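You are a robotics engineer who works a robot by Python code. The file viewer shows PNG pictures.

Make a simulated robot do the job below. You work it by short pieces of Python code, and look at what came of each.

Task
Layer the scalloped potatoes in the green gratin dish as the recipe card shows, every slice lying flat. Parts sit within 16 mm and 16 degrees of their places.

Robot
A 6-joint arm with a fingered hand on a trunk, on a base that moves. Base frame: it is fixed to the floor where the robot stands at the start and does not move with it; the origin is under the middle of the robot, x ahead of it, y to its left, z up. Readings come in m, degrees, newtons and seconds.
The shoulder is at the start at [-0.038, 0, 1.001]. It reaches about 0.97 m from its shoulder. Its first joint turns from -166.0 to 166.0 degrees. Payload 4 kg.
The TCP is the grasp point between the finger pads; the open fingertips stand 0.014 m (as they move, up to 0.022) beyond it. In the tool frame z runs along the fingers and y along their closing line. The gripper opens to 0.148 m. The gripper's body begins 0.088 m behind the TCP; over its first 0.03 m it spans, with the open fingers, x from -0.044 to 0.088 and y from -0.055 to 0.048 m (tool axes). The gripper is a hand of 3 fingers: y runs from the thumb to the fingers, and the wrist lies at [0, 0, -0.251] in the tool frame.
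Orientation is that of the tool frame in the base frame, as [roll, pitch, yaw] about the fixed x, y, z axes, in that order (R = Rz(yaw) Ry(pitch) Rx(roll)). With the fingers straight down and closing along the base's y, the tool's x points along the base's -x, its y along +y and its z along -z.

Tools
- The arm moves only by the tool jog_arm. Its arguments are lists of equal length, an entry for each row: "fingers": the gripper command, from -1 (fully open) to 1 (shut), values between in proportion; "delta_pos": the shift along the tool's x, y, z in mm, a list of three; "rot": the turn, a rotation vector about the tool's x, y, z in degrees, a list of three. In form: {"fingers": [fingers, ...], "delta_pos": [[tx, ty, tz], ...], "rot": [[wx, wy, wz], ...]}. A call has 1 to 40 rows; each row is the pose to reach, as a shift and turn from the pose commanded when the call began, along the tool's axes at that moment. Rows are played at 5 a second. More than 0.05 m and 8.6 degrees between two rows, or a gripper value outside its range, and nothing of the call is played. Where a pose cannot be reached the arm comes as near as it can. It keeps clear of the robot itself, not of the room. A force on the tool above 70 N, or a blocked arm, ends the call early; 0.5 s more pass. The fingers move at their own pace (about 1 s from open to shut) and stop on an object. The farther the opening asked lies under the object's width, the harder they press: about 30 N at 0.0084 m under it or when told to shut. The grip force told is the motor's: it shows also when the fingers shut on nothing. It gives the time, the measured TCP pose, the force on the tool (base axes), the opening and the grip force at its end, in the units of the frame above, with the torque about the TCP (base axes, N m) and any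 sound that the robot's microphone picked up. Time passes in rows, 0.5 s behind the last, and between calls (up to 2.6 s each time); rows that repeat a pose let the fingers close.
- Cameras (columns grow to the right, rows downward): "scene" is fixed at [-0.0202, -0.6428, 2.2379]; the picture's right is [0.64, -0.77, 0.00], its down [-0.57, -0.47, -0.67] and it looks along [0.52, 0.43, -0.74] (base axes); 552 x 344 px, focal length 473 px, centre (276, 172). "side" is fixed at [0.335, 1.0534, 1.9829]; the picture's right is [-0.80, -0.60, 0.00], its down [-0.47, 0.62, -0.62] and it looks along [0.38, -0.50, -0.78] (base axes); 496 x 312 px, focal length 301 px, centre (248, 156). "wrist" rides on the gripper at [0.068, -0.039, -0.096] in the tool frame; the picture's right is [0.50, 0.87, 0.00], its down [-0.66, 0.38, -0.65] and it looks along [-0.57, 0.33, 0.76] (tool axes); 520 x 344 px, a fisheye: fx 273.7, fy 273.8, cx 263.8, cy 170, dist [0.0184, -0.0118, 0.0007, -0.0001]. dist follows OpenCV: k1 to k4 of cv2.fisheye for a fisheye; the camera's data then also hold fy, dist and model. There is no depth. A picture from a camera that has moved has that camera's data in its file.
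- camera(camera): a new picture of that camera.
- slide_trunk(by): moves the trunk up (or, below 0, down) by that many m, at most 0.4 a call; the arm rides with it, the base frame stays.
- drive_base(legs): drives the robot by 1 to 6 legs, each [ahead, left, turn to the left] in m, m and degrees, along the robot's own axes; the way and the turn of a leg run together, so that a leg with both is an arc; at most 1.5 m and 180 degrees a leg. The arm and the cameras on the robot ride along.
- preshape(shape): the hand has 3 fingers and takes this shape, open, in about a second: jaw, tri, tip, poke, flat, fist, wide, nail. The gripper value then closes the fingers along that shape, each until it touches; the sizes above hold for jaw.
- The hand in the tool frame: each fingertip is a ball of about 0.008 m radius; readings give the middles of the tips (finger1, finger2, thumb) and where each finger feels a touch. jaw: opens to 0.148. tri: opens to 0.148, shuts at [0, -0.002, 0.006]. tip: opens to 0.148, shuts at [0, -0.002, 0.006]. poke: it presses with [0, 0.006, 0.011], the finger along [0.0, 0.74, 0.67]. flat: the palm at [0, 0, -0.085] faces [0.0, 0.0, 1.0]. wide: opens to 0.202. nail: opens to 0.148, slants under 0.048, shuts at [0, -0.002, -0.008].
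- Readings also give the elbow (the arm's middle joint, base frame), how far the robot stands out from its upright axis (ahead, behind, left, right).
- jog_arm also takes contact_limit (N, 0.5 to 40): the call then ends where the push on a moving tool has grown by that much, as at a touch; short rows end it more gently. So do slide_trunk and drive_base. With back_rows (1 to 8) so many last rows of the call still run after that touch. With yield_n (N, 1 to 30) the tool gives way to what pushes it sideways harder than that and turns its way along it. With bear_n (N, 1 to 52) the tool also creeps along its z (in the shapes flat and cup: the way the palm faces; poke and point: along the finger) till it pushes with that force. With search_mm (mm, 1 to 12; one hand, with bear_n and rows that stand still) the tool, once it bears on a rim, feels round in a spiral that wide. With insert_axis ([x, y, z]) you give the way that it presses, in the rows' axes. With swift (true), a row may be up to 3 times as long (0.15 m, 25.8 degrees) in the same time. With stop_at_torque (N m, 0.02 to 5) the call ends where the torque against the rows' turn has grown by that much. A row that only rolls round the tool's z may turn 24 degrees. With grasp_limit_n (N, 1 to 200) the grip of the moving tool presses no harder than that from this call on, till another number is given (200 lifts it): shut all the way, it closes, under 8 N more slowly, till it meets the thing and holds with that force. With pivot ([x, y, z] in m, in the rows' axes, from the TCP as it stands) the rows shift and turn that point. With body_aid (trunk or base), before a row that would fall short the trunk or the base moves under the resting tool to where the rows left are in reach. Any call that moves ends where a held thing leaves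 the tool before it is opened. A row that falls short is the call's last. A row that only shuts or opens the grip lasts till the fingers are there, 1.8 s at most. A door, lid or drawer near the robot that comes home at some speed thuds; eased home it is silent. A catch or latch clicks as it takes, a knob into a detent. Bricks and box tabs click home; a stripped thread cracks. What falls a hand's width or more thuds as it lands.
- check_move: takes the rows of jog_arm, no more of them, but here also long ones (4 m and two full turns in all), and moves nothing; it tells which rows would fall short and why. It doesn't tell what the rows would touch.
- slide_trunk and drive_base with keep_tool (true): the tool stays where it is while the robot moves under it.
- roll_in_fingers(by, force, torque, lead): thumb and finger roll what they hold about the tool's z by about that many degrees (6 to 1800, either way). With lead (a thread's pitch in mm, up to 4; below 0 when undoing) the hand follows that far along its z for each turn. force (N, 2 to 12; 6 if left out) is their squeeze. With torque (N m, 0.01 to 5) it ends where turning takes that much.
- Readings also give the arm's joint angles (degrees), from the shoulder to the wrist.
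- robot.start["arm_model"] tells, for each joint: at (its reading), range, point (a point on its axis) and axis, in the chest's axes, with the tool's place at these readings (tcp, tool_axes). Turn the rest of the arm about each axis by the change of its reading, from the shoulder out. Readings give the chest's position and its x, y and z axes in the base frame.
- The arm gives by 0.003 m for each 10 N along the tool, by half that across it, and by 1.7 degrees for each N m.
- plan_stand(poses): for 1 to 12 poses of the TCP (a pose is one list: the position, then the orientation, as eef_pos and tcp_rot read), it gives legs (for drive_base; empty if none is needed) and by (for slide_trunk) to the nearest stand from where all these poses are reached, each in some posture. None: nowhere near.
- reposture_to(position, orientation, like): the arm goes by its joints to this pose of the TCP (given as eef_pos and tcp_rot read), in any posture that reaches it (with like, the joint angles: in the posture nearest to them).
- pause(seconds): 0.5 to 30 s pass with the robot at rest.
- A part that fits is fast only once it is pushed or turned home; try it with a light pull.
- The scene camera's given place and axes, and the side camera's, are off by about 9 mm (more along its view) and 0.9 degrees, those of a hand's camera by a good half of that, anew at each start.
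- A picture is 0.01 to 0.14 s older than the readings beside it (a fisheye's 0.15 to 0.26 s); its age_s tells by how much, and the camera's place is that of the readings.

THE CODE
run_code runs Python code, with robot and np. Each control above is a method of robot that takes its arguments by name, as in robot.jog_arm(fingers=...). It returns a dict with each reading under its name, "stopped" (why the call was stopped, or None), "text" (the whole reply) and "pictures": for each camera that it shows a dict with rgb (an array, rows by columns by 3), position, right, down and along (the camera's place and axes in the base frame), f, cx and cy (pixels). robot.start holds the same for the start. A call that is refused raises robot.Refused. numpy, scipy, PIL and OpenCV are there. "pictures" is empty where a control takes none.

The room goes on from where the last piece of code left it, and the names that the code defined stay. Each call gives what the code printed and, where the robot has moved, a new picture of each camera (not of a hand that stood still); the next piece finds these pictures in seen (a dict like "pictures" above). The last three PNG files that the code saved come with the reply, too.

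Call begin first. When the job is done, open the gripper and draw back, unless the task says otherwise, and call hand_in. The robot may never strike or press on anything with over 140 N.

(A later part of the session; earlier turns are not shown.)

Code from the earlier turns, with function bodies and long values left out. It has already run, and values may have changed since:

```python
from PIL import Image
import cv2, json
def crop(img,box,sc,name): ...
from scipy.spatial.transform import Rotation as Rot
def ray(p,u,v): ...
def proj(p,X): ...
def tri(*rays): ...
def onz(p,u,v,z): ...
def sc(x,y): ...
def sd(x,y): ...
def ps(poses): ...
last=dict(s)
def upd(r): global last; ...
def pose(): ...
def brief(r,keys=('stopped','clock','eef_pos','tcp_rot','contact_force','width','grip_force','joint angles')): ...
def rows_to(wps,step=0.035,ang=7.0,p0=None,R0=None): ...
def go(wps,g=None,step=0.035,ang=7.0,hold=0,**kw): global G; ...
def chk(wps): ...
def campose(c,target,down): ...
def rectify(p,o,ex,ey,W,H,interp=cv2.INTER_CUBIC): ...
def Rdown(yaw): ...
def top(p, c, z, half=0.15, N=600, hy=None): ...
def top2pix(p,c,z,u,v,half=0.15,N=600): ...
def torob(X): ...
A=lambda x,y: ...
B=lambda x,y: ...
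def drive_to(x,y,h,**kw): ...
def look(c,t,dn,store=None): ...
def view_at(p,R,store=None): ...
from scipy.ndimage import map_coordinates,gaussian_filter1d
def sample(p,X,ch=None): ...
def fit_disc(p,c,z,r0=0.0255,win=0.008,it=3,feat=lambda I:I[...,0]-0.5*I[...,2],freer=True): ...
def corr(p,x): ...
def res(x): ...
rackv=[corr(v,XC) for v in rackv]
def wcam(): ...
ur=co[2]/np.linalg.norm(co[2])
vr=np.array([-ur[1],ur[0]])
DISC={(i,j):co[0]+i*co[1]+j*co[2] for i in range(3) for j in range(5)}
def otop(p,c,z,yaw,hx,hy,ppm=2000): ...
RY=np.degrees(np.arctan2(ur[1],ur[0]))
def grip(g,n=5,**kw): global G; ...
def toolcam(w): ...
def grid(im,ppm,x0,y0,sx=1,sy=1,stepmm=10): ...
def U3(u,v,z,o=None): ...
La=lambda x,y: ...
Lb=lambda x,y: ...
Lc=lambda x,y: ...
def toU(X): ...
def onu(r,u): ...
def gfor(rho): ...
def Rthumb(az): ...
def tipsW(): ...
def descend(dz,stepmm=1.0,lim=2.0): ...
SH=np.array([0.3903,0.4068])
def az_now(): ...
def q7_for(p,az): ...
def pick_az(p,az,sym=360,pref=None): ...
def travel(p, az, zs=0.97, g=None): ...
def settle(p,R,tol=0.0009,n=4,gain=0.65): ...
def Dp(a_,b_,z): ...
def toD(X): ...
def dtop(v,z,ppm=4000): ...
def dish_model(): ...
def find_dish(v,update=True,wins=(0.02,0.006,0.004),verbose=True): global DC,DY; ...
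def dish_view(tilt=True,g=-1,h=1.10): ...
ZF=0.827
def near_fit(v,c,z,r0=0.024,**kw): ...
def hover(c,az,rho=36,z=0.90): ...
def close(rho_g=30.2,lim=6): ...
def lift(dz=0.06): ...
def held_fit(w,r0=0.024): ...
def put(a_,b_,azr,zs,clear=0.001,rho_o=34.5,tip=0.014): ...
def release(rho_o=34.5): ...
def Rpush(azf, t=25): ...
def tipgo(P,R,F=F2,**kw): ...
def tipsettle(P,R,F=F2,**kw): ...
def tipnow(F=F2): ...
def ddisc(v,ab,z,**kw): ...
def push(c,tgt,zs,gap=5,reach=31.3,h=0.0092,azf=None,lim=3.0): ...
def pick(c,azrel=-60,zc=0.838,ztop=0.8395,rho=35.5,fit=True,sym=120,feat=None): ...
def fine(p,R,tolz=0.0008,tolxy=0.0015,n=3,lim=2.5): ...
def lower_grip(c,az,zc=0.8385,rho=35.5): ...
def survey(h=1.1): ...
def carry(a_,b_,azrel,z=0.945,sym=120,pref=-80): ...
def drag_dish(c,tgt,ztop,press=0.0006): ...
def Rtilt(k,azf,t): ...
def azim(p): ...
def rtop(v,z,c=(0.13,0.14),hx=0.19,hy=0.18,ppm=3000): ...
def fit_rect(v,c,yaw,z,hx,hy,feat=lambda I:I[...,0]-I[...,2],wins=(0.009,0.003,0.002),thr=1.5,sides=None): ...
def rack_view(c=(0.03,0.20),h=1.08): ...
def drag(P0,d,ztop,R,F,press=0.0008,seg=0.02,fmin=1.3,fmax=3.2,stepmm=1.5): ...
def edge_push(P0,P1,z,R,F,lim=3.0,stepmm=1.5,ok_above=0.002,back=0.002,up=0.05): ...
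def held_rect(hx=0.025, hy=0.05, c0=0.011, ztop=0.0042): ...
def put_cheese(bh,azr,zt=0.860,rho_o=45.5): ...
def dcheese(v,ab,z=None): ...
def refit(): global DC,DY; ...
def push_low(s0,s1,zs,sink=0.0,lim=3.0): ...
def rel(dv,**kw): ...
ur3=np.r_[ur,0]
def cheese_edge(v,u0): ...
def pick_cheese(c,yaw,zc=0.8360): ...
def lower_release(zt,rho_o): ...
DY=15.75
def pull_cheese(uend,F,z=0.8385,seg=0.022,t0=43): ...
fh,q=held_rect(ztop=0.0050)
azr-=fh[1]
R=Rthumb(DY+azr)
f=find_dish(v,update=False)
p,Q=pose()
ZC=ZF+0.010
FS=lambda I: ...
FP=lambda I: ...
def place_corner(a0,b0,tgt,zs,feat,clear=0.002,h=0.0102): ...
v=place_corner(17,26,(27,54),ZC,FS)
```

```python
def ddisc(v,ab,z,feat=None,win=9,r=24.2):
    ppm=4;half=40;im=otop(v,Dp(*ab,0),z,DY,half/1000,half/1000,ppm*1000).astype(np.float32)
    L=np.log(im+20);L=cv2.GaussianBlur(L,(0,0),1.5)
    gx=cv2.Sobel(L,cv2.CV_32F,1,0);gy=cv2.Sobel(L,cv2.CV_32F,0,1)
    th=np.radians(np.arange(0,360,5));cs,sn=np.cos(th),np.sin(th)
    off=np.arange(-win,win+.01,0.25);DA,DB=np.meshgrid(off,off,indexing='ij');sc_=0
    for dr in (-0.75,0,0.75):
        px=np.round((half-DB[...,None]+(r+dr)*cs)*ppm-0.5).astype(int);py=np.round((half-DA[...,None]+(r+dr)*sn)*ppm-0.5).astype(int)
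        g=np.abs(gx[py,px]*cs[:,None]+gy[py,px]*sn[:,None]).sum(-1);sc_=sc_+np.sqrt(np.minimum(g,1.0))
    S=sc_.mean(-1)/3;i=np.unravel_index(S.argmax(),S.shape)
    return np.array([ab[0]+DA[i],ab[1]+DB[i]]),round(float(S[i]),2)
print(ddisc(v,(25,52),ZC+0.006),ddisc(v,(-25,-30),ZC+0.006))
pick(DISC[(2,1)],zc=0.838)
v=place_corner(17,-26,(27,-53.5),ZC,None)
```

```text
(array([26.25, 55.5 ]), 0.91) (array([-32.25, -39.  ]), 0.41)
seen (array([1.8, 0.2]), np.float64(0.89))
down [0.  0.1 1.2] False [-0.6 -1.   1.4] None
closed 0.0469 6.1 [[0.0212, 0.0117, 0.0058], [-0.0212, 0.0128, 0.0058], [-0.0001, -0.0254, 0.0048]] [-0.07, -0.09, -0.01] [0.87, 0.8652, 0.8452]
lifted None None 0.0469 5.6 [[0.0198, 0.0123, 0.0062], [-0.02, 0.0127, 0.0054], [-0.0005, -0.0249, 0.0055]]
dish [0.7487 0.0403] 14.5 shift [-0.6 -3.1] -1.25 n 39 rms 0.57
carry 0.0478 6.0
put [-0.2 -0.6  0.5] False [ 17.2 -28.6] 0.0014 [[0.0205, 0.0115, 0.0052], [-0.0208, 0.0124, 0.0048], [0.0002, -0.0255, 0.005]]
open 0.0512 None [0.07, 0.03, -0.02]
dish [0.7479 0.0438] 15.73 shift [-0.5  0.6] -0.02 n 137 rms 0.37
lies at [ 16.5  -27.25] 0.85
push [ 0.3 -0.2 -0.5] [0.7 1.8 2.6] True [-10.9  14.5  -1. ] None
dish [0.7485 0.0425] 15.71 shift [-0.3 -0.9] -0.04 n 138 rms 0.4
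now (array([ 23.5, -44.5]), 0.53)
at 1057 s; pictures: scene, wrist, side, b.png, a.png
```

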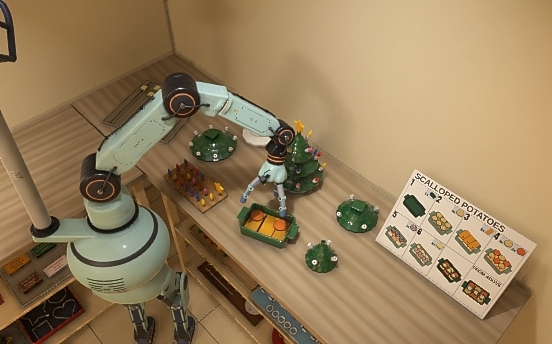

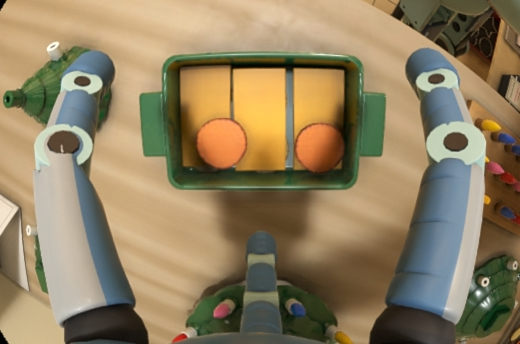

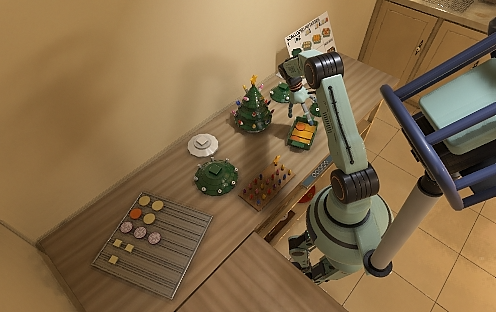

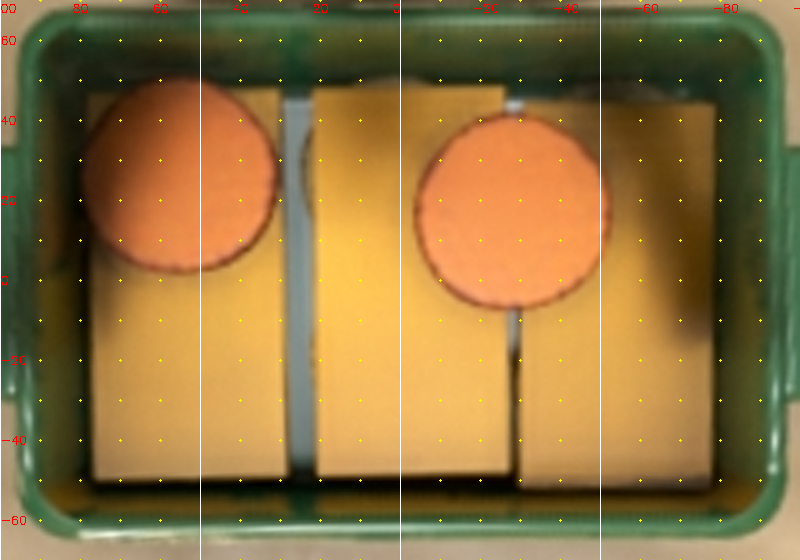

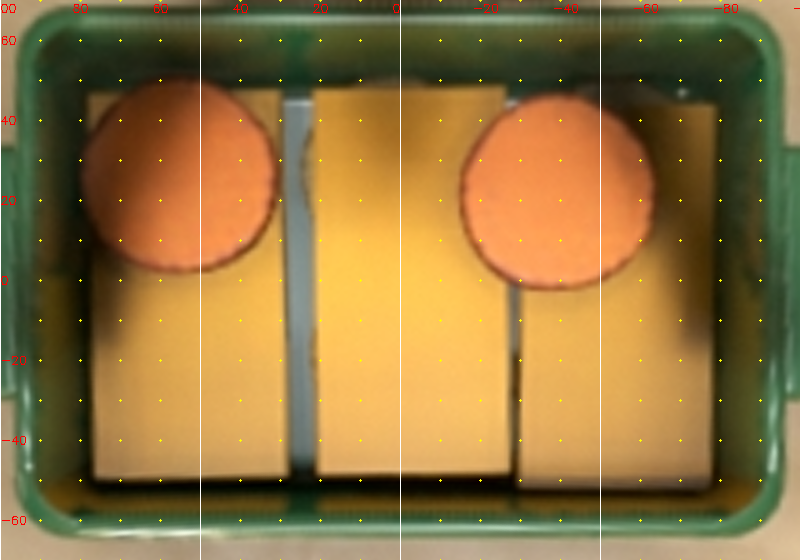

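```python
c,q=ddisc(v,(22,-39),ZC+0.006);print(c,q)
push(c,(27,-54),ZC,h=0.0104,reach=30.8,lim=3.5)
v=survey();print('now',ddisc(v,(27,-53),ZC+0.006));Image.fromarray(dtop(v,ZC+0.006)).save('a.png')
```

```text
[ 21.5  -39.25] 0.92
push [-0.   0.3 -1. ] [-0.9 -1.4 -1.9] False [0.8 0.9 2.2] None
dish [0.7486 0.0434] 15.65 shift [ 0.1 -0.1] -0.1 n 151 rms 0.42
now (array([ 29.  , -54.75]), 0.87)
at 1070 s; pictures: scene, wrist, side, a.png
```

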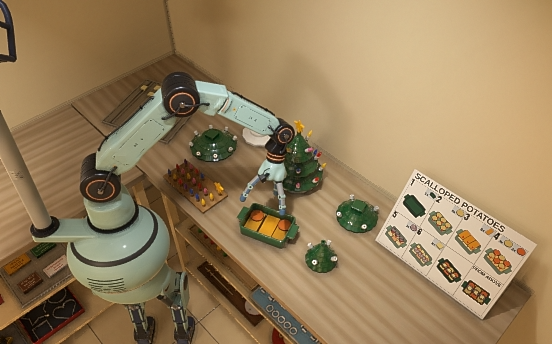

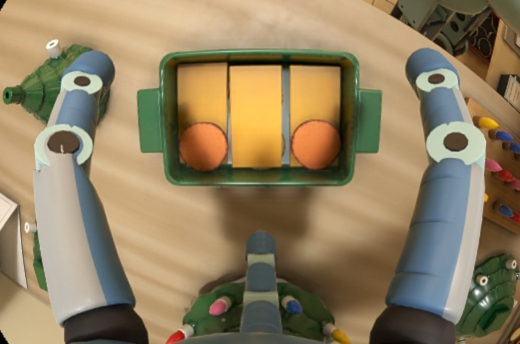

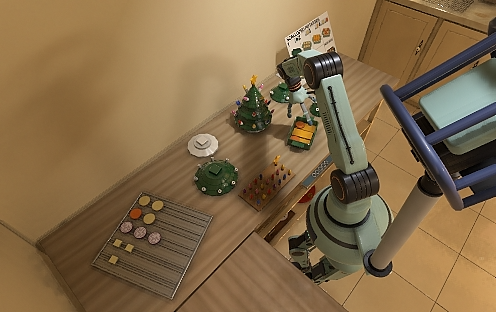

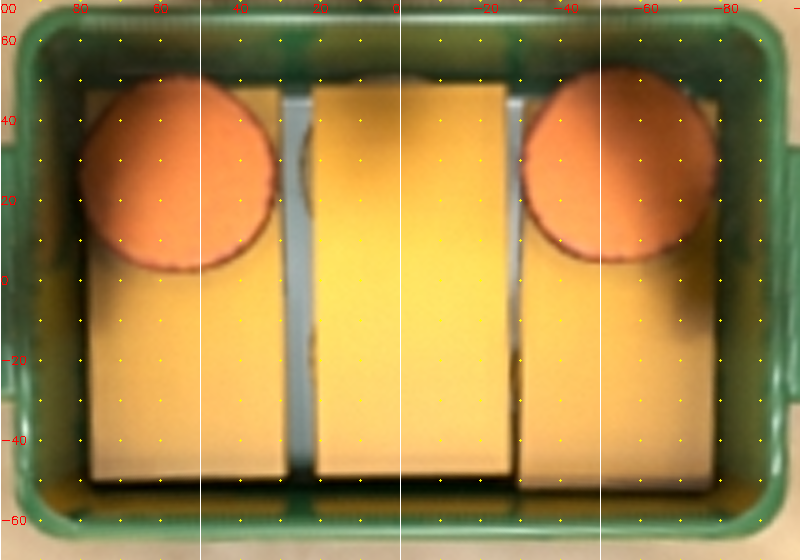

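```python
FP0=np.array([0,0,0.006])
def Rpoke(P,t,daz=-22):
    a_=azim(P);d=np.radians(a_)
    return Rot.from_rotvec(np.radians(-t)*np.array([-np.sin(d),np.cos(d),0]))*Rthumb(a_+daz)
def tneed(P,rmax=0.695,tmin=15):
    return max(tmin,float(np.degrees(np.arcsin(np.clip((np.linalg.norm(np.array(P[:2])-SH)-rmax)/0.257,0,0.9)))))
P=U3(0.229,0.0,0.8425)
travel(U3(0.10,0.02,0.97),azim(P)-22,g=-1);upd(robot.pause(seconds=0.5));v=wcam()
for key in [(0,3),(0,4),(1,3),(1,4)]:
    f=near_fit(v,DISC[key],0.8395);print(key,None if f is None else (toU(np.r_[f[0],0]),f[2]))
upd(robot.preshape(shape='poke'));G=-1
R=Rpoke(P,tneed(P));print(tneed(P));t=chk([(P+[0,0,0.05]-R.apply(FP0),R),(P-R.apply(FP0),R)]);print(t);assert 'every row' in t
tipgo([P+[0,0,0.05]],R,FP0,step=0.03);tipgo([P+[0,0,0.016]],R,FP0,step=0.015,hold=1);print(tipsettle(P+[0,0,0.012],R,FP0));upd(robot.pause(seconds=0.5))
print(last['joint angles'],last['fingertips'],toU(tipnow(FP0)))
v=wcam();Image.fromarray(rtop(v,0.8395,c=(0.22,0.0),hx=0.08,hy=0.08,ppm=5000)).save('b.png')
for key in [(0,3),(0,4)]:
    f=near_fit(v,DISC[key],0.8395);print(key,None if f is None else (toU(np.r_[f[0],0]),f[2]))
```

```text
(0, 3) (array([196.6,  -0.5,   0. ]), np.float64(0.5416666666666666))
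(0, 4) (array([261.8,  -0.5,   0. ]), np.float64(0.3888888888888889))
(1, 3) (array([196.7,  64.5,   0. ]), np.float64(1.0))
(1, 4) (array([261.9,  65. ,   0. ]), np.float64(0.4861111111111111))
17.65497689599818
every row is in reach
fingertips at the last pose, as now bent (base frame): [[1.047, 0.764, 0.875], [1.043, 0.793, 0.879], [1.06, 0.785, 0.844]]
[-0.4 -0.2  0.4]
[10.4, 67.8, 0.0, 43.8, 1.6, 45.3, -158.8] [[0.0169, 0.0093, -0.0323], [-0.0167, 0.0092, -0.0328], [0.0001, 0.0, 0.0061]] [228.4  -0.  854.9]
(0, 3) (array([198. ,  -3.1,   0. ]), np.float64(0.3888888888888889))
(0, 4) (array([262.6,  -3.4,   0. ]), np.float64(0.7916666666666666))
at 1082 s; pictures: scene, wrist, side, b.png
```

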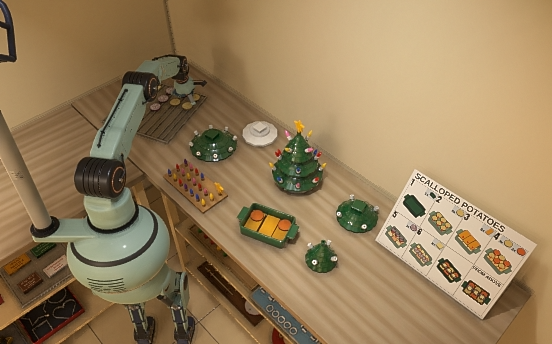

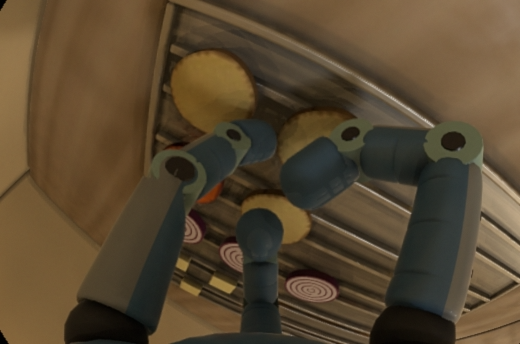

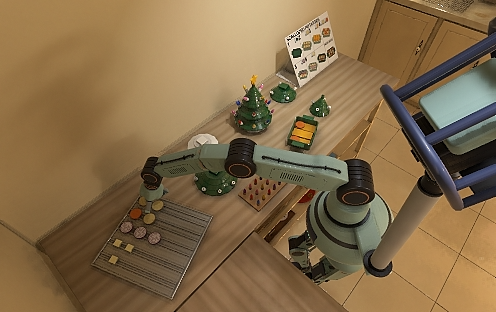

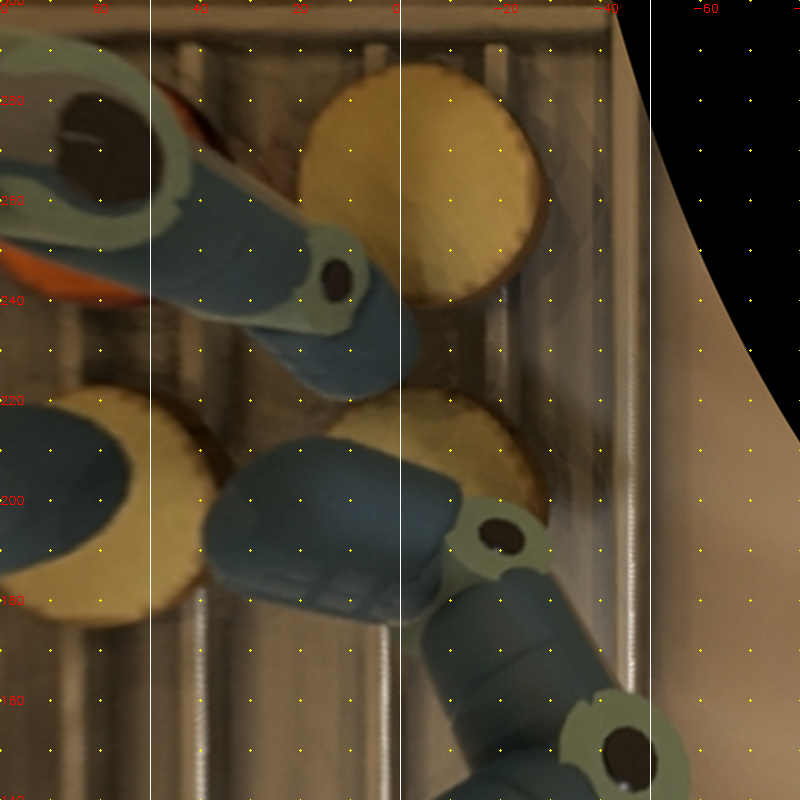

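```python
def arc_fit(v,c,z=0.8395,r=24.0,win=6):
    # circle search that leaves out the fingers (grey-blue pixels)
    ppm=4;half=36;im=otop(v,c,z,RY,half/1000,half/1000,ppm*1000).astype(np.float32)
    f=cv2.GaussianBlur(im[...,0]-0.5*im[...,2],(0,0),2.0)
    fing=((im[...,0]<im[...,1]*1.04)|(im.sum(2)<5)).astype(np.uint8);fing=cv2.dilate(cv2.morphologyEx(fing,cv2.MORPH_OPEN,np.ones((7,7),np.uint8)),np.ones((13,13),np.uint8))
    L=np.log(np.maximum(f,0)+15);gx=cv2.Sobel(L,cv2.CV_32F,1,0)*(1-fing);gy=cv2.Sobel(L,cv2.CV_32F,0,1)*(1-fing)
    th=np.radians(np.arange(0,360,4));cs,sn=np.cos(th),np.sin(th)
    off=np.arange(-win,win+.01,0.25);DA,DB=np.meshgrid(off,off,indexing='ij')
    px=np.round((half-DB[...,None]+r*cs)*ppm-0.5).astype(int);py=np.round((half-DA[...,None]+r*sn)*ppm-0.5).astype(int)
    g=np.clip(-(gx[py,px]*cs+gy[py,px]*sn),-0.2,0.6);S=g.mean(-1);i=np.unravel_index(S.argmax(),S.shape)
    cc=np.array(c[:2])+(DA[i]*ur+DB[i]*vr)/1000
    out=im.astype(np.uint8).copy();cv2.circle(out,(int((half-DB[i])*ppm),int((half-DA[i])*ppm)),int(r*ppm),(0,255,0),1)
    return cc,float(S[i]),out
def pull_disc(c,vline,uend,z=0.8425,seg=0.014,reach=0.0315,ztop=0.8395,gain=0.6):
    ims=[];c=np.array(c[:2])
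    for it in range(20):
        upd(robot.pause(seconds=0.5));v=wcam();c,sc_,im=arc_fit(v,c,ztop);ims.append(im)
        cu=toU(np.r_[c,0])/1000;q=toU(tipnow(FP0));print('disc',cu[:2]*1000,round(sc_,2),'tip',q)
        e=cu[1]-vline
        if cu[0]<uend+0.004: break
        if abs(e)>0.0075 or sc_<0.05: print('CHECK');break
        st=min(seg,cu[0]-uend);k=np.clip(gain*e,-0.005,0.005)
        T0=U3(cu[0]+reach+0.0005,cu[1]+k*1.5,z);T1=U3(cu[0]+reach-st,cu[1]+k*1.5-k*0.7,z)
        T1[2]=z+0.3*(q[2]/1000-z)
        wp=[T1] if abs(q[1]/1000-cu[1]-k*1.5)<0.002 else [U3(q[0]/1000+0.001,cu[1]+k*1.5,T1[2]),T1]
        r=tipgo(wp,Rpoke(T1,tneed(T1)),FP0,step=0.0012,contact_limit=3.0)
        if r['stopped']: print('stopped',r.get('touch'),toU(tipnow(FP0)))
        q=toU(tipnow(FP0))/1000;c=U3(min(cu[0],q[0]-reach),cu[1]-k*0.4,0)[:2]
    while len(ims)%5: ims.append(ims[0]*0)
    Image.fromarray(np.vstack([np.hstack(ims[i:i+5]) for i in range(0,len(ims),5)])).save('b.png')
    return c,cu[0]<uend+0.004
def hook_down(P,R):
    tipsettle(P+[0,0,0.010],R,FP0,tol=0.001)
    r=tipgo([P],R,FP0,step=0.0008,contact_limit=2.2);print('down',bool(r['stopped']),toU(tipnow(FP0)),r.get('touch'));return tipnow(FP0)[2]-P[2]
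def hook_up():
    rel(ur3*0.002+[0,0,0.008],step=0.003);rel([0,0,0.05],step=0.015)
P=U3(0.2298,-0.003,0.8425);dz=hook_down(P,R)
assert dz<0.0025
c,ok=pull_disc(U3(0.198,-0.003,0),-0.003,0.165)
```

```text
down False [229.5  -1.8 842.7] None
disc [197.8  -1.5] 0.17 tip [229.3  -1.5 842.4]
disc [185.1  -3.1] 0.14 tip [215.5  -1.3 843.8]
disc [170.   -4.8] 0.15 tip [203.7  -2.3 842.2]
disc [163.1  -6.1] 0.15 tip [196.8  -5.3 841.8]
at 1096 s; pictures: scene, wrist, side, b.png
```

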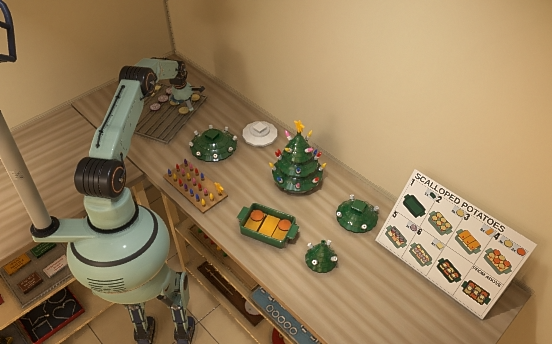

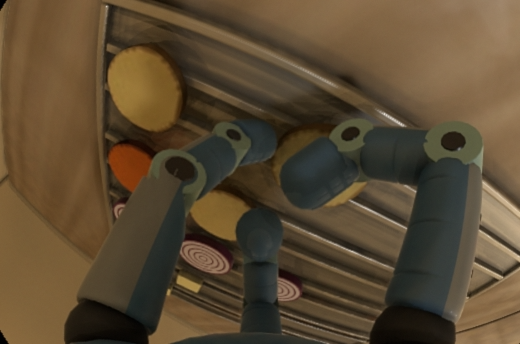

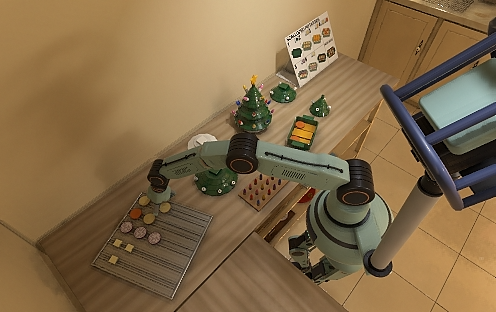

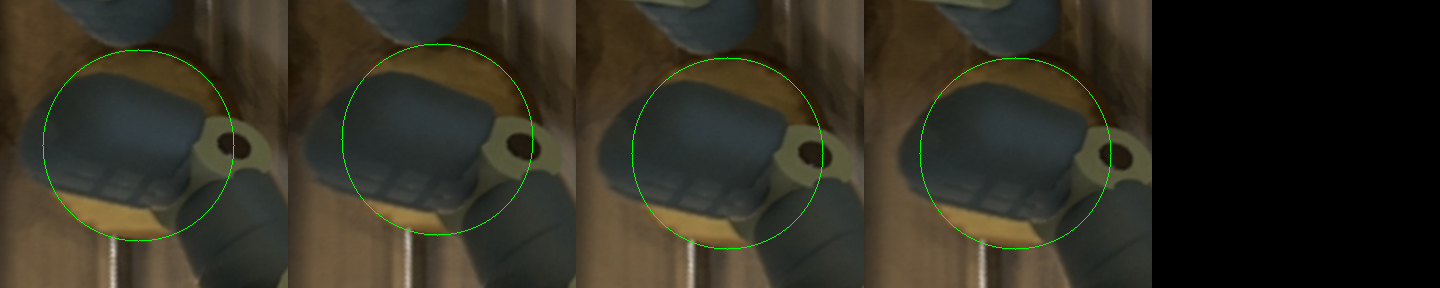

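```python
RAILS=np.array([-12.7,12.7,52.75,78.15,118.2,143.6,191.5,207,250,265.5])
def rail_off(v,uc,vc,show=False,hu=0.07,hv=0.07,zr=0.8335):
    ppm=4;im=otop(v,U3(uc,vc,0),zr,RY,hu,hv,ppm*1000).astype(np.float32)
    R_,G_,B_=im[...,0],im[...,1],im[...,2]
    bad=((R_<G_*1.04)|(im.sum(2)<5)|(B_<0.36*R_)).astype(np.uint8);bad=cv2.dilate(cv2.morphologyEx(bad,cv2.MORPH_OPEN,np.ones((15,15),np.uint8)),np.ones((17,17),np.uint8))
    us=uc+hu-(np.arange(im.shape[0])+.5)/ppm/1000;bad[(us>0.288)|(us<-0.03)]=1
    L=np.log(im.mean(2)+15);rd=-gaussian_filter1d(L,5,axis=1,order=2)*100;rd=np.clip(rd,-0.6,0.6)*(1-bad)
    prof=rd.sum(0)/np.maximum((1-bad).sum(0),80);vs=(vc+hv)*1000-(np.arange(len(prof))+.5)/ppm
    off=np.arange(-8,8.01,0.25);rr=RAILS[np.abs(RAILS-vc*1000)<hv*1000-9]
    S=np.array([np.interp(rr+o,vs[::-1],prof[::-1]).sum() for o in off]);o=off[S.argmax()]
    if show:
        out=im.astype(np.uint8).copy()
        for x_ in rr+o: X_=int(((vc+hv)*1000-x_)*ppm);[cv2.circle(out,(X_,y_),1,(0,255,0),-1) for y_ in range(0,out.shape[0],20)]
        return o,S.max(),out
    return o,S.max()
v=wcam();o=rail_off(v,0.19,0.02,True);print(o[:2]);o2=rail_off(rackv[2],0.1,0.05,True);print(o2[:2])
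print(toU(np.r_[near_fit(v,DISC[(0,4)],0.8395)[0],0]))
Image.fromarray(np.hstack([o[2],o2[2]])).save('a.png')
```

```text
(np.float64(-5.5), np.float64(1.3227055153464236))
(np.float64(0.5), np.float64(0.6125301543919661))
[262.1  -3.3   0. ]
at 1096 s; pictures: a.png
```

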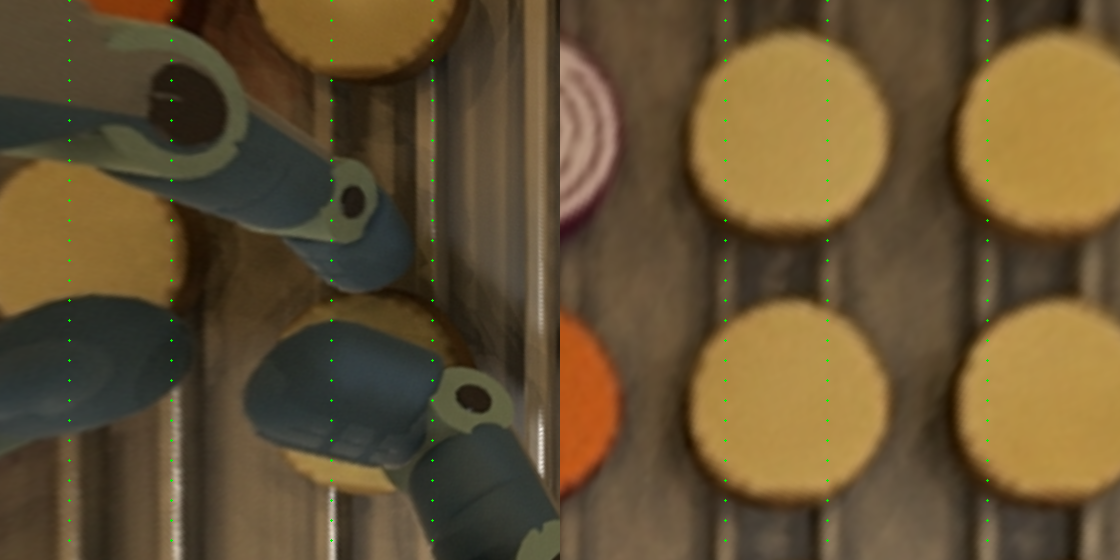

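```python
def pull_disc(c,vrow,uend,z=0.8425,seg=0.014,reach=0.0325,ztop=0.8395,gain=0.8):
    ims=[];c=np.array(c[:2]);offs=[]
    for it in range(20):
        upd(robot.pause(seconds=0.5));v=wcam();c,sc_,im=arc_fit(v,c,ztop);ims.append(im)
        cu=toU(np.r_[c,0])/1000;q=toU(tipnow(FP0))
        o,so=rail_off(v,cu[0]+0.01,vrow+0.02);o=float(np.clip(o+1.5,-5,3)) if so>0.35 else (offs[-1] if offs else -2.0);offs.append(o)
        e=cu[1]-vrow-o/1000
        print('disc',cu[:2]*1000,round(sc_,2),'rail',o,round(so,2),'e',round(e*1000,1),'tip',q)
        if cu[0]<uend+0.004: break
        if abs(e)>0.0075 or sc_<0.05: print('CHECK');break
        st=min(seg,cu[0]-uend);k=np.clip(gain*e,-0.005,0.005)
        T1=U3(cu[0]+reach-st,cu[1]+k*0.9,z);T1[2]=z+0.3*(q[2]/1000-z)
        wp=[T1] if abs(q[1]/1000-cu[1]-k*1.5)<0.002 else [U3(q[0]/1000+0.001,cu[1]+k*1.5,T1[2]),T1]
        r=tipgo(wp,Rpoke(T1,tneed(T1)),FP0,step=0.0012,contact_limit=3.0)
        if r['stopped']: print('stopped',r.get('touch'),toU(tipnow(FP0)))
        q=toU(tipnow(FP0))/1000;c=U3(min(cu[0],q[0]-reach),cu[1]-k*0.4,0)[:2]
    while len(ims)%5: ims.append(ims[0]*0)
    Image.fromarray(np.vstack([np.hstack(ims[i:i+5]) for i in range(0,len(ims),5)])).save('b.png')
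    return c,cu[0]<uend+0.004
c,ok=pull_disc(c,0.0,0.115)
hook_up();upd(robot.preshape(shape='tri'));G=-1
v=rack_view(c=(0.12,0.07),h=1.08);f=near_fit(v,c,0.8395);print(toU(np.r_[f[0],0]),f[2],rail_off(v,0.12,0.04))
Image.fromarray(rtop(v,0.8365,c=(0.18,0.1),hx=0.13,hy=0.15)).save('a.png');cA=f[0]
```

```text
disc [163.1  -6.1] 0.15 rail -4.25 1.62 e -1.8 tip [196.8  -5.3 841.8]
disc [148.9  -2.3] 0.19 rail -2.75 1.58 e 0.4 tip [180.5  -8.6 842.4]
disc [135.5  -2.2] 0.14 rail -4.25 1.65 e 2.1 tip [167.4  -2.9 843.9]
disc [121.8  -0.9] 0.16 rail -2.0 1.79 e 1.1 tip [153.3   0.3 842.3]
disc [114.9  -2.5] 0.15 rail -2.75 1.7 e 0.2 tip [147.   -2.2 842. ]
[115.2  -1.4   0. ] 0.9722222222222222 (np.float64(-1.5), np.float64(1.673127023679152))
at 1118 s; pictures: scene, wrist, side, b.png, a.png
```

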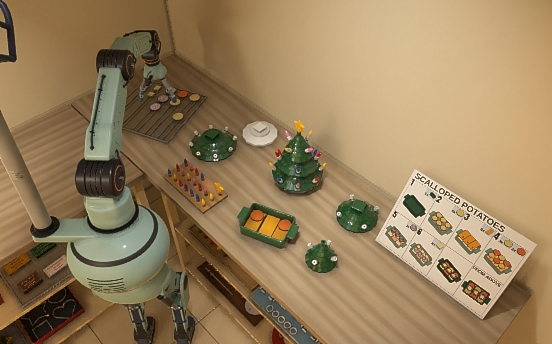

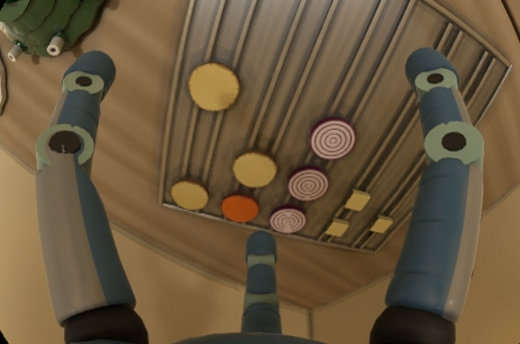

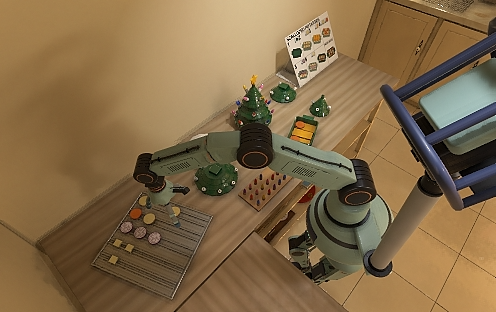

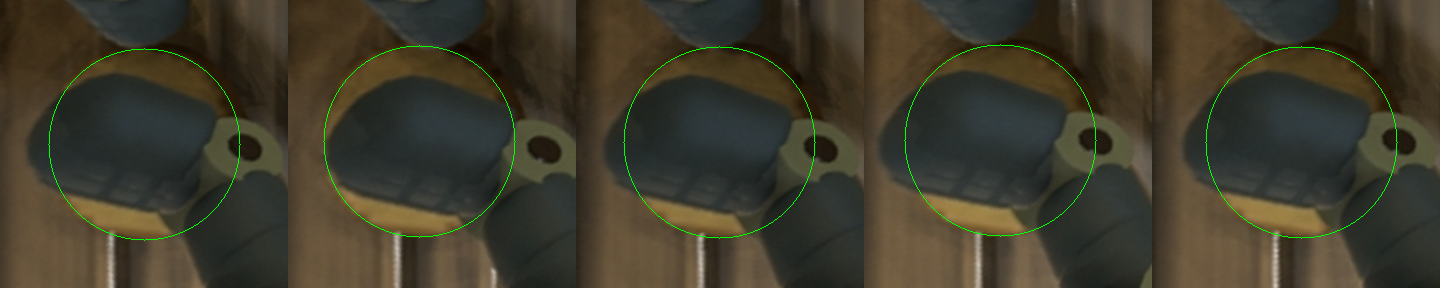

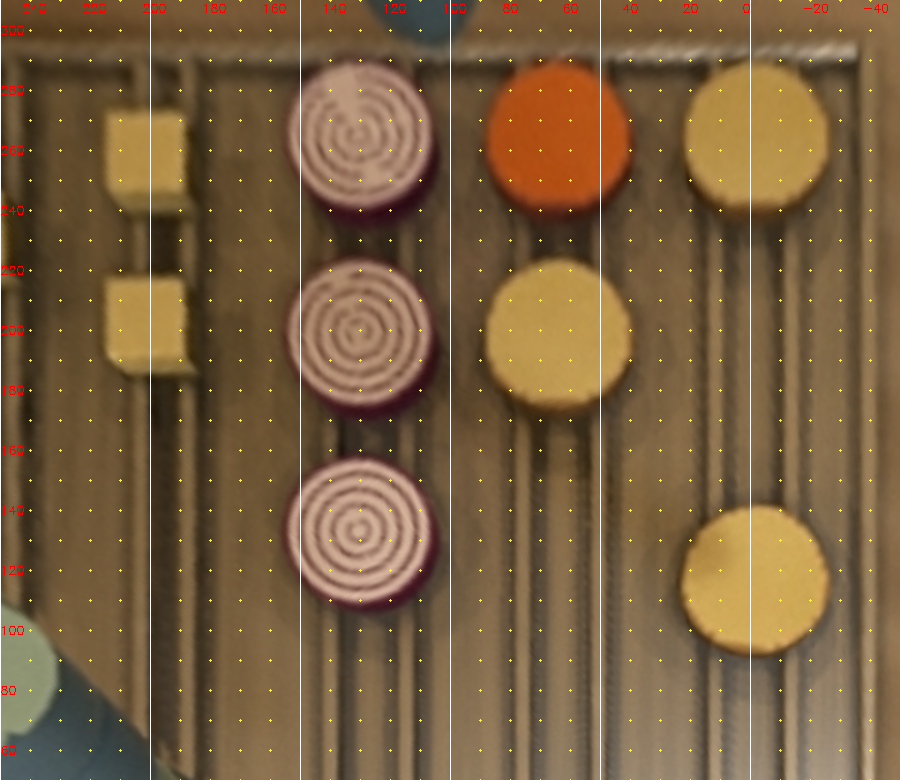

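```python
pick(cA,zc=0.838)
v=place_corner(-17,21,(-26.5,53.5),ZC,None,h=0.0104)
```

```text
seen (array([ 1.1, -1.2]), np.float64(0.99))
down [ 0.5  0.9 -0.8] False [ 0.3 -0.  -0.4] [None, None, [0.0047, -0.0388, 0.0137]]
closed 0.0461 5.8 [[0.0221, 0.0133, 0.0041], [-0.0219, 0.0116, 0.0063], [-0.0006, -0.0237, 0.0054]] [-0.03, 0.18, 0.19] [0.9556, 0.7525, 0.8435]
lifted None None 0.0466 5.8 [[0.0217, 0.0129, 0.0052], [-0.0227, 0.012, 0.0065], [-0.0002, -0.0236, 0.0051]]
dish [0.7487 0.0438] 15.71 shift [0.3 0.3] -0.04 n 56 rms 0.39
carry 0.0467 6.1
put [ 0.9 -0.1  0.6] True [-17.1  20.6] 0.0001 [[0.0211, 0.011, 0.0054], [-0.0231, 0.0107, 0.0059], [-0.0013, -0.026, 0.0068]]
open 0.0517 None [-0.05, -0.07, 0.64]
dish [0.7496 0.0431] 15.65 shift [ 0.9 -0.6] -0.1 n 138 rms 0.39
lies at [-18.5   19.75] 0.84
push [ 0.2  1.  -0.1] [ 1.1 -0.6  3.4] True [ 4.3 -4.5 -0.5] [None, [-0.0759, 0.0448, 0.0127], None]
dish [0.7486 0.0435] 15.81 shift [0.2 0.1] 0.06 n 136 rms 0.41
now (array([-26.  ,  50.25]), 0.92)
at 1164 s; pictures: scene, wrist, side, b.png, a.png
```

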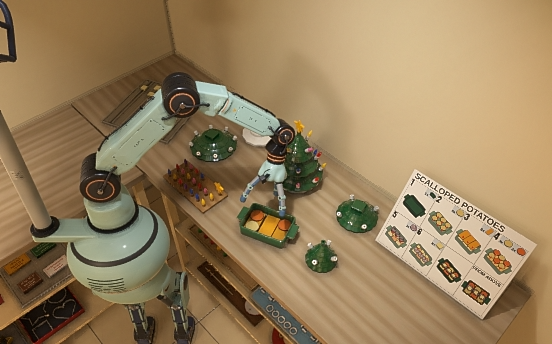

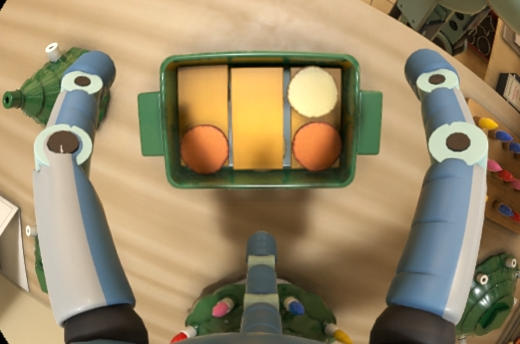

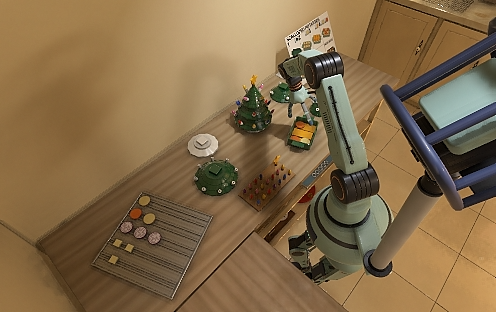

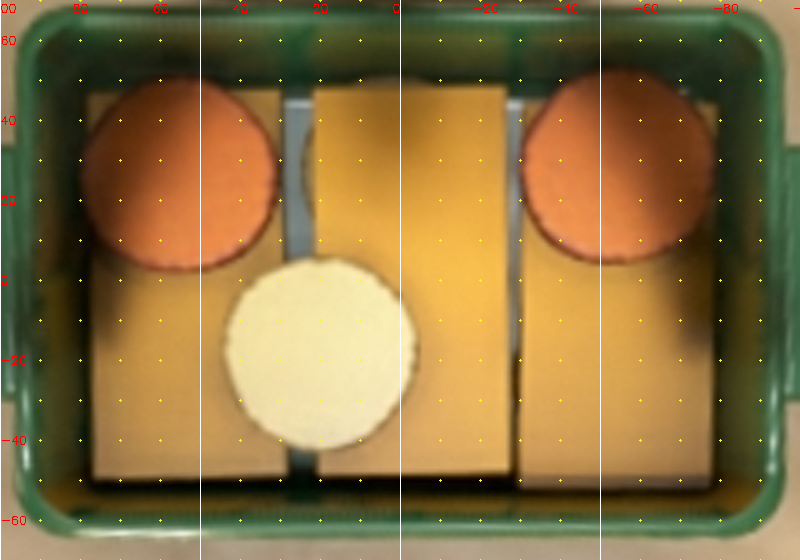

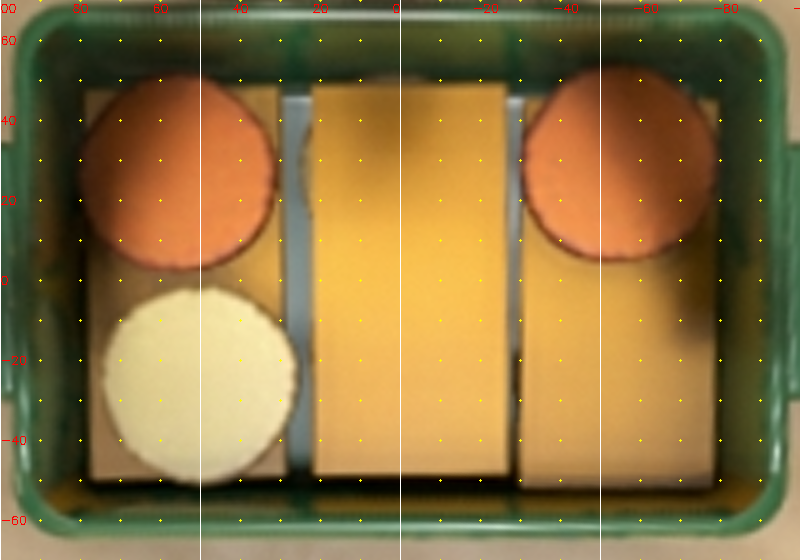

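```python
def push(c,tgt,zs,gap=5,reach=30.8,h=0.0108,lim=3.2):
    c=np.array(c,float);tgt=np.array(tgt,float);d=(tgt-c)/np.linalg.norm(tgt-c)
    R=Rpush(DY);s0=c-d*(reach+gap);s1=tgt-d*reach;z=zs+h
    tipgo([Dp(*s0,0.89),Dp(*s0,z+0.012)],R,step=0.02,hold=1,g=-1);e=tipsettle(Dp(*s0,z+0.009),R)
    r=tipgo([Dp(*s0,z)],R,step=0.001,contact_limit=2.5)
    e2=np.round((tipnow()-Dp(*s0,z))*1000,1)
    if r['stopped'] and e2[2]>1.5: print('blocked',e2,r.get('touch'));tipgo([Dp(*s0,0.89)],R,step=0.02);return False
    n=int(np.ceil(np.linalg.norm(s1-s0)/14))
    for i in range(1,n+1):
        dv=Dp(*(s0+(s1-s0)*i/n),z)-tipnow();dv[2]*=0.5
        r=rel(dv,step=0.002,contact_limit=lim)
        if r['stopped']: print(' stop in',i,r.get('touch'));rel([0,0,0.001])
    print('push',e,e2,bool(r['stopped']),np.round((tipnow()-Dp(*s1,z))*1000,1),r.get('touch'))
    q=tipnow();bk=Dp(*(toD(q)-d*2),q[2]+0.004);tipgo([bk],R,step=0.003);tipgo([np.r_[bk[:2],0.89]],R,step=0.02)
    return True
push((-26,50.3),(-26.3,54),ZC)
v=survey();print('now',ddisc(v,(-26,53),ZC+0.006));Image.fromarray(dtop(v,ZC+0.006)).save('c.png')
def fetch(u,vrow,uend,behind=0.0325,ztop=0.8395,z=0.8425):
    global G
    P=U3(u+behind,vrow,z)
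    travel(U3(0.08,min(vrow,0.1),0.97),azim(P)-22,g=-1)
    upd(robot.preshape(shape='poke'));G=-1
    R=Rpoke(P,tneed(P));t=chk([(P+[0,0,0.05]-R.apply(FP0),R),(P-R.apply(FP0),R)])
    if 'every row' not in t: raise RuntimeError(t)
    tipgo([P+[0,0,0.05]],R,FP0,step=0.03);tipgo([P+[0,0,0.016]],R,FP0,step=0.015,hold=1);tipsettle(P+[0,0,0.012],R,FP0);upd(robot.pause(seconds=0.5))
    v=wcam();c,sc_,im=arc_fit(v,U3(u,vrow,0),ztop);print('tilt',round(tneed(P)),last['joint angles'],'seen',toU(np.r_[c,0]),sc_)
    Image.fromarray(rtop(v,ztop,c=(u+0.02,vrow),hx=0.07,hy=0.07,ppm=4000)).save('a.png')
    if sc_<0.07: raise RuntimeError('unsure')
    P=np.r_[c+ur*behind,z]
    dz=hook_down(P,R)
    if dz>0.0025: raise RuntimeError('hook high')
    c,ok=pull_disc(c,vrow,uend,z=z,ztop=ztop)
    if not ok: raise RuntimeError('pull')
    hook_up();upd(robot.preshape(shape='tri'));G=-1
    return c
cA=fetch(0.1964,0.0655,0.10)
```

```text
push [ 0.3  1.4 -0.3] [-2.1 -0.1  0.2] False [ 0.7  0.9 -0. ] None
dish [0.7479 0.0438] 15.59 shift [-0.4  0.5] -0.16 n 124 rms 0.37
now (array([-26.25,  55.  ]), 0.94)
tilt 22 [5.8, 68.0, 0.0, 43.9, 1.4, 40.4, -159.1] seen [198.4  61.5   0. ] 0.1474610283966406
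down False [232.2  61.  843.4] None
disc [196.9  63.8] 0.26 rail -2.5 1.14 e 0.8 tip [232.2  61.1 843.6]
disc [182.3  63. ] 0.19 rail -2.0 1.24 e -0.5 tip [216.3  64.3 843.1]
disc [167.4  61.7] 0.17 rail -1.5 1.15 e -2.3 tip [200.1  63.9 841.7]
disc [152.1  63.2] 0.26 rail -2.5 1.2 e 0.2 tip [184.8  57.8 842.4]
disc [138.9  62.1] 0.18 rail -1.5 1.53 e -1.9 tip [172.6  63.6 841.7]
disc [126.2  62.7] 0.18 rail -2.0 1.48 e -0.8 tip [157.3  61.4 844.6]
disc [111.5  62.7] 0.2 rail -3.0 1.38 e 0.2 tip [143.7  63.2 840.4]
disc [98.7 64.4] 0.18 rail -1.75 1.46 e 0.6 tip [131.8  61.5 843.7]
at 1226 s; pictures: scene, wrist, side, c.png, a.png, b.png
```

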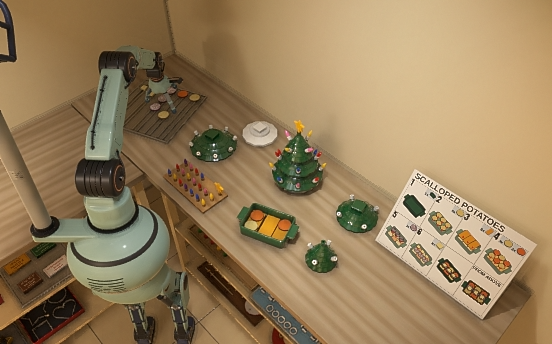

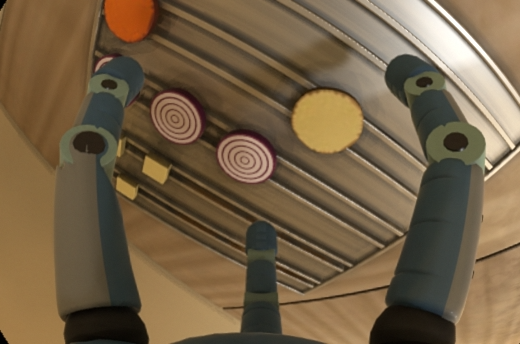

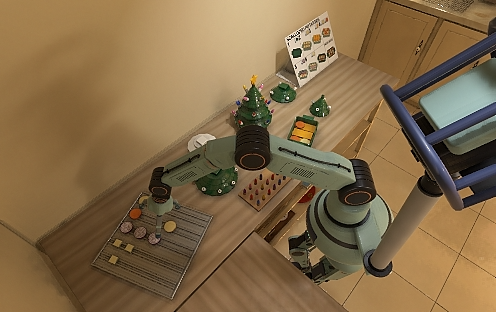

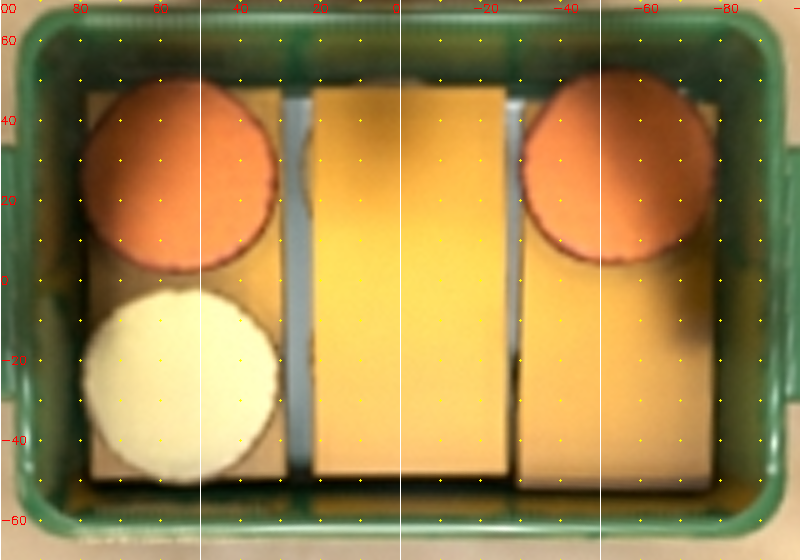

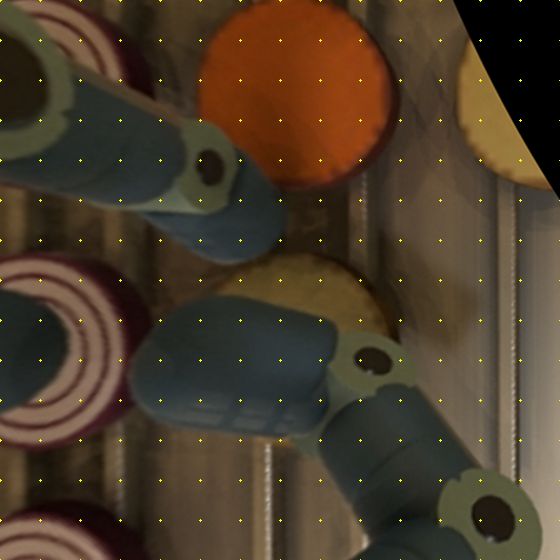

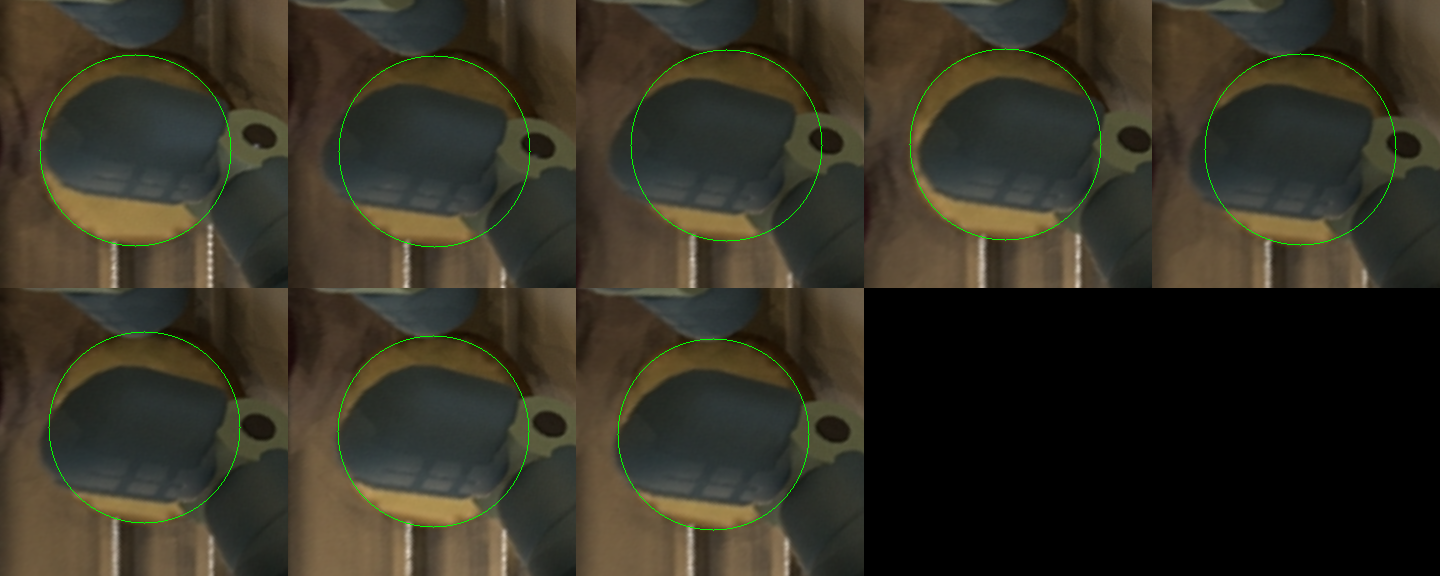

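```python
pick(cA+vr*0.0015,zc=0.838)
v=place_corner(-17,-21,(-26.5,-53.5),ZC,None,clear=0.0025,h=0.0108)
```

```text
seen (array([ 0.3, -1.3]), np.float64(1.0))
down [-0.2  0.4  0.6] False [-0.2  1.2  0.3] None
closed 0.0468 6.2 [[0.0209, 0.0119, 0.0049], [-0.0216, 0.0121, 0.0048], [-0.0011, -0.0238, 0.0069]] [0.04, -0.02, 0.12] [0.9198, 0.8136, 0.8443]
lifted None None 0.0468 6.0 [[0.0206, 0.0115, 0.005], [-0.0221, 0.0125, 0.0047], [-0.0008, -0.0243, 0.0061]]
dish [0.7503 0.0456] 15.95 shift [2.3 1.7] 0.2 n 49 rms 0.88
carry 0.0459 5.7
put [0.5 0.  2. ] False [-16.8 -22.4] 0.0024 [[0.021, 0.012, 0.0052], [-0.0232, 0.0117, 0.0066], [-0.001, -0.0237, 0.0061]]
open 0.0518 None [0.02, 0.05, 0.13]
dish [0.7482 0.0427] 15.76 shift [-0.5 -0.6] 0.01 n 123 rms 0.33
lies at [-17.   -21.75] 0.81
push [-0.2 -0.8  0.2] [-1.  -0.1  1.5] False [ 0.5 -0.3 -0.7] None
dish [0.7484 0.0431] 15.76 shift [-0.2 -0.2] 0.01 n 123 rms 0.38
now (array([-25.  , -56.75]), 0.94)
at 1273 s; pictures: scene, wrist, side, b.png, a.png
```

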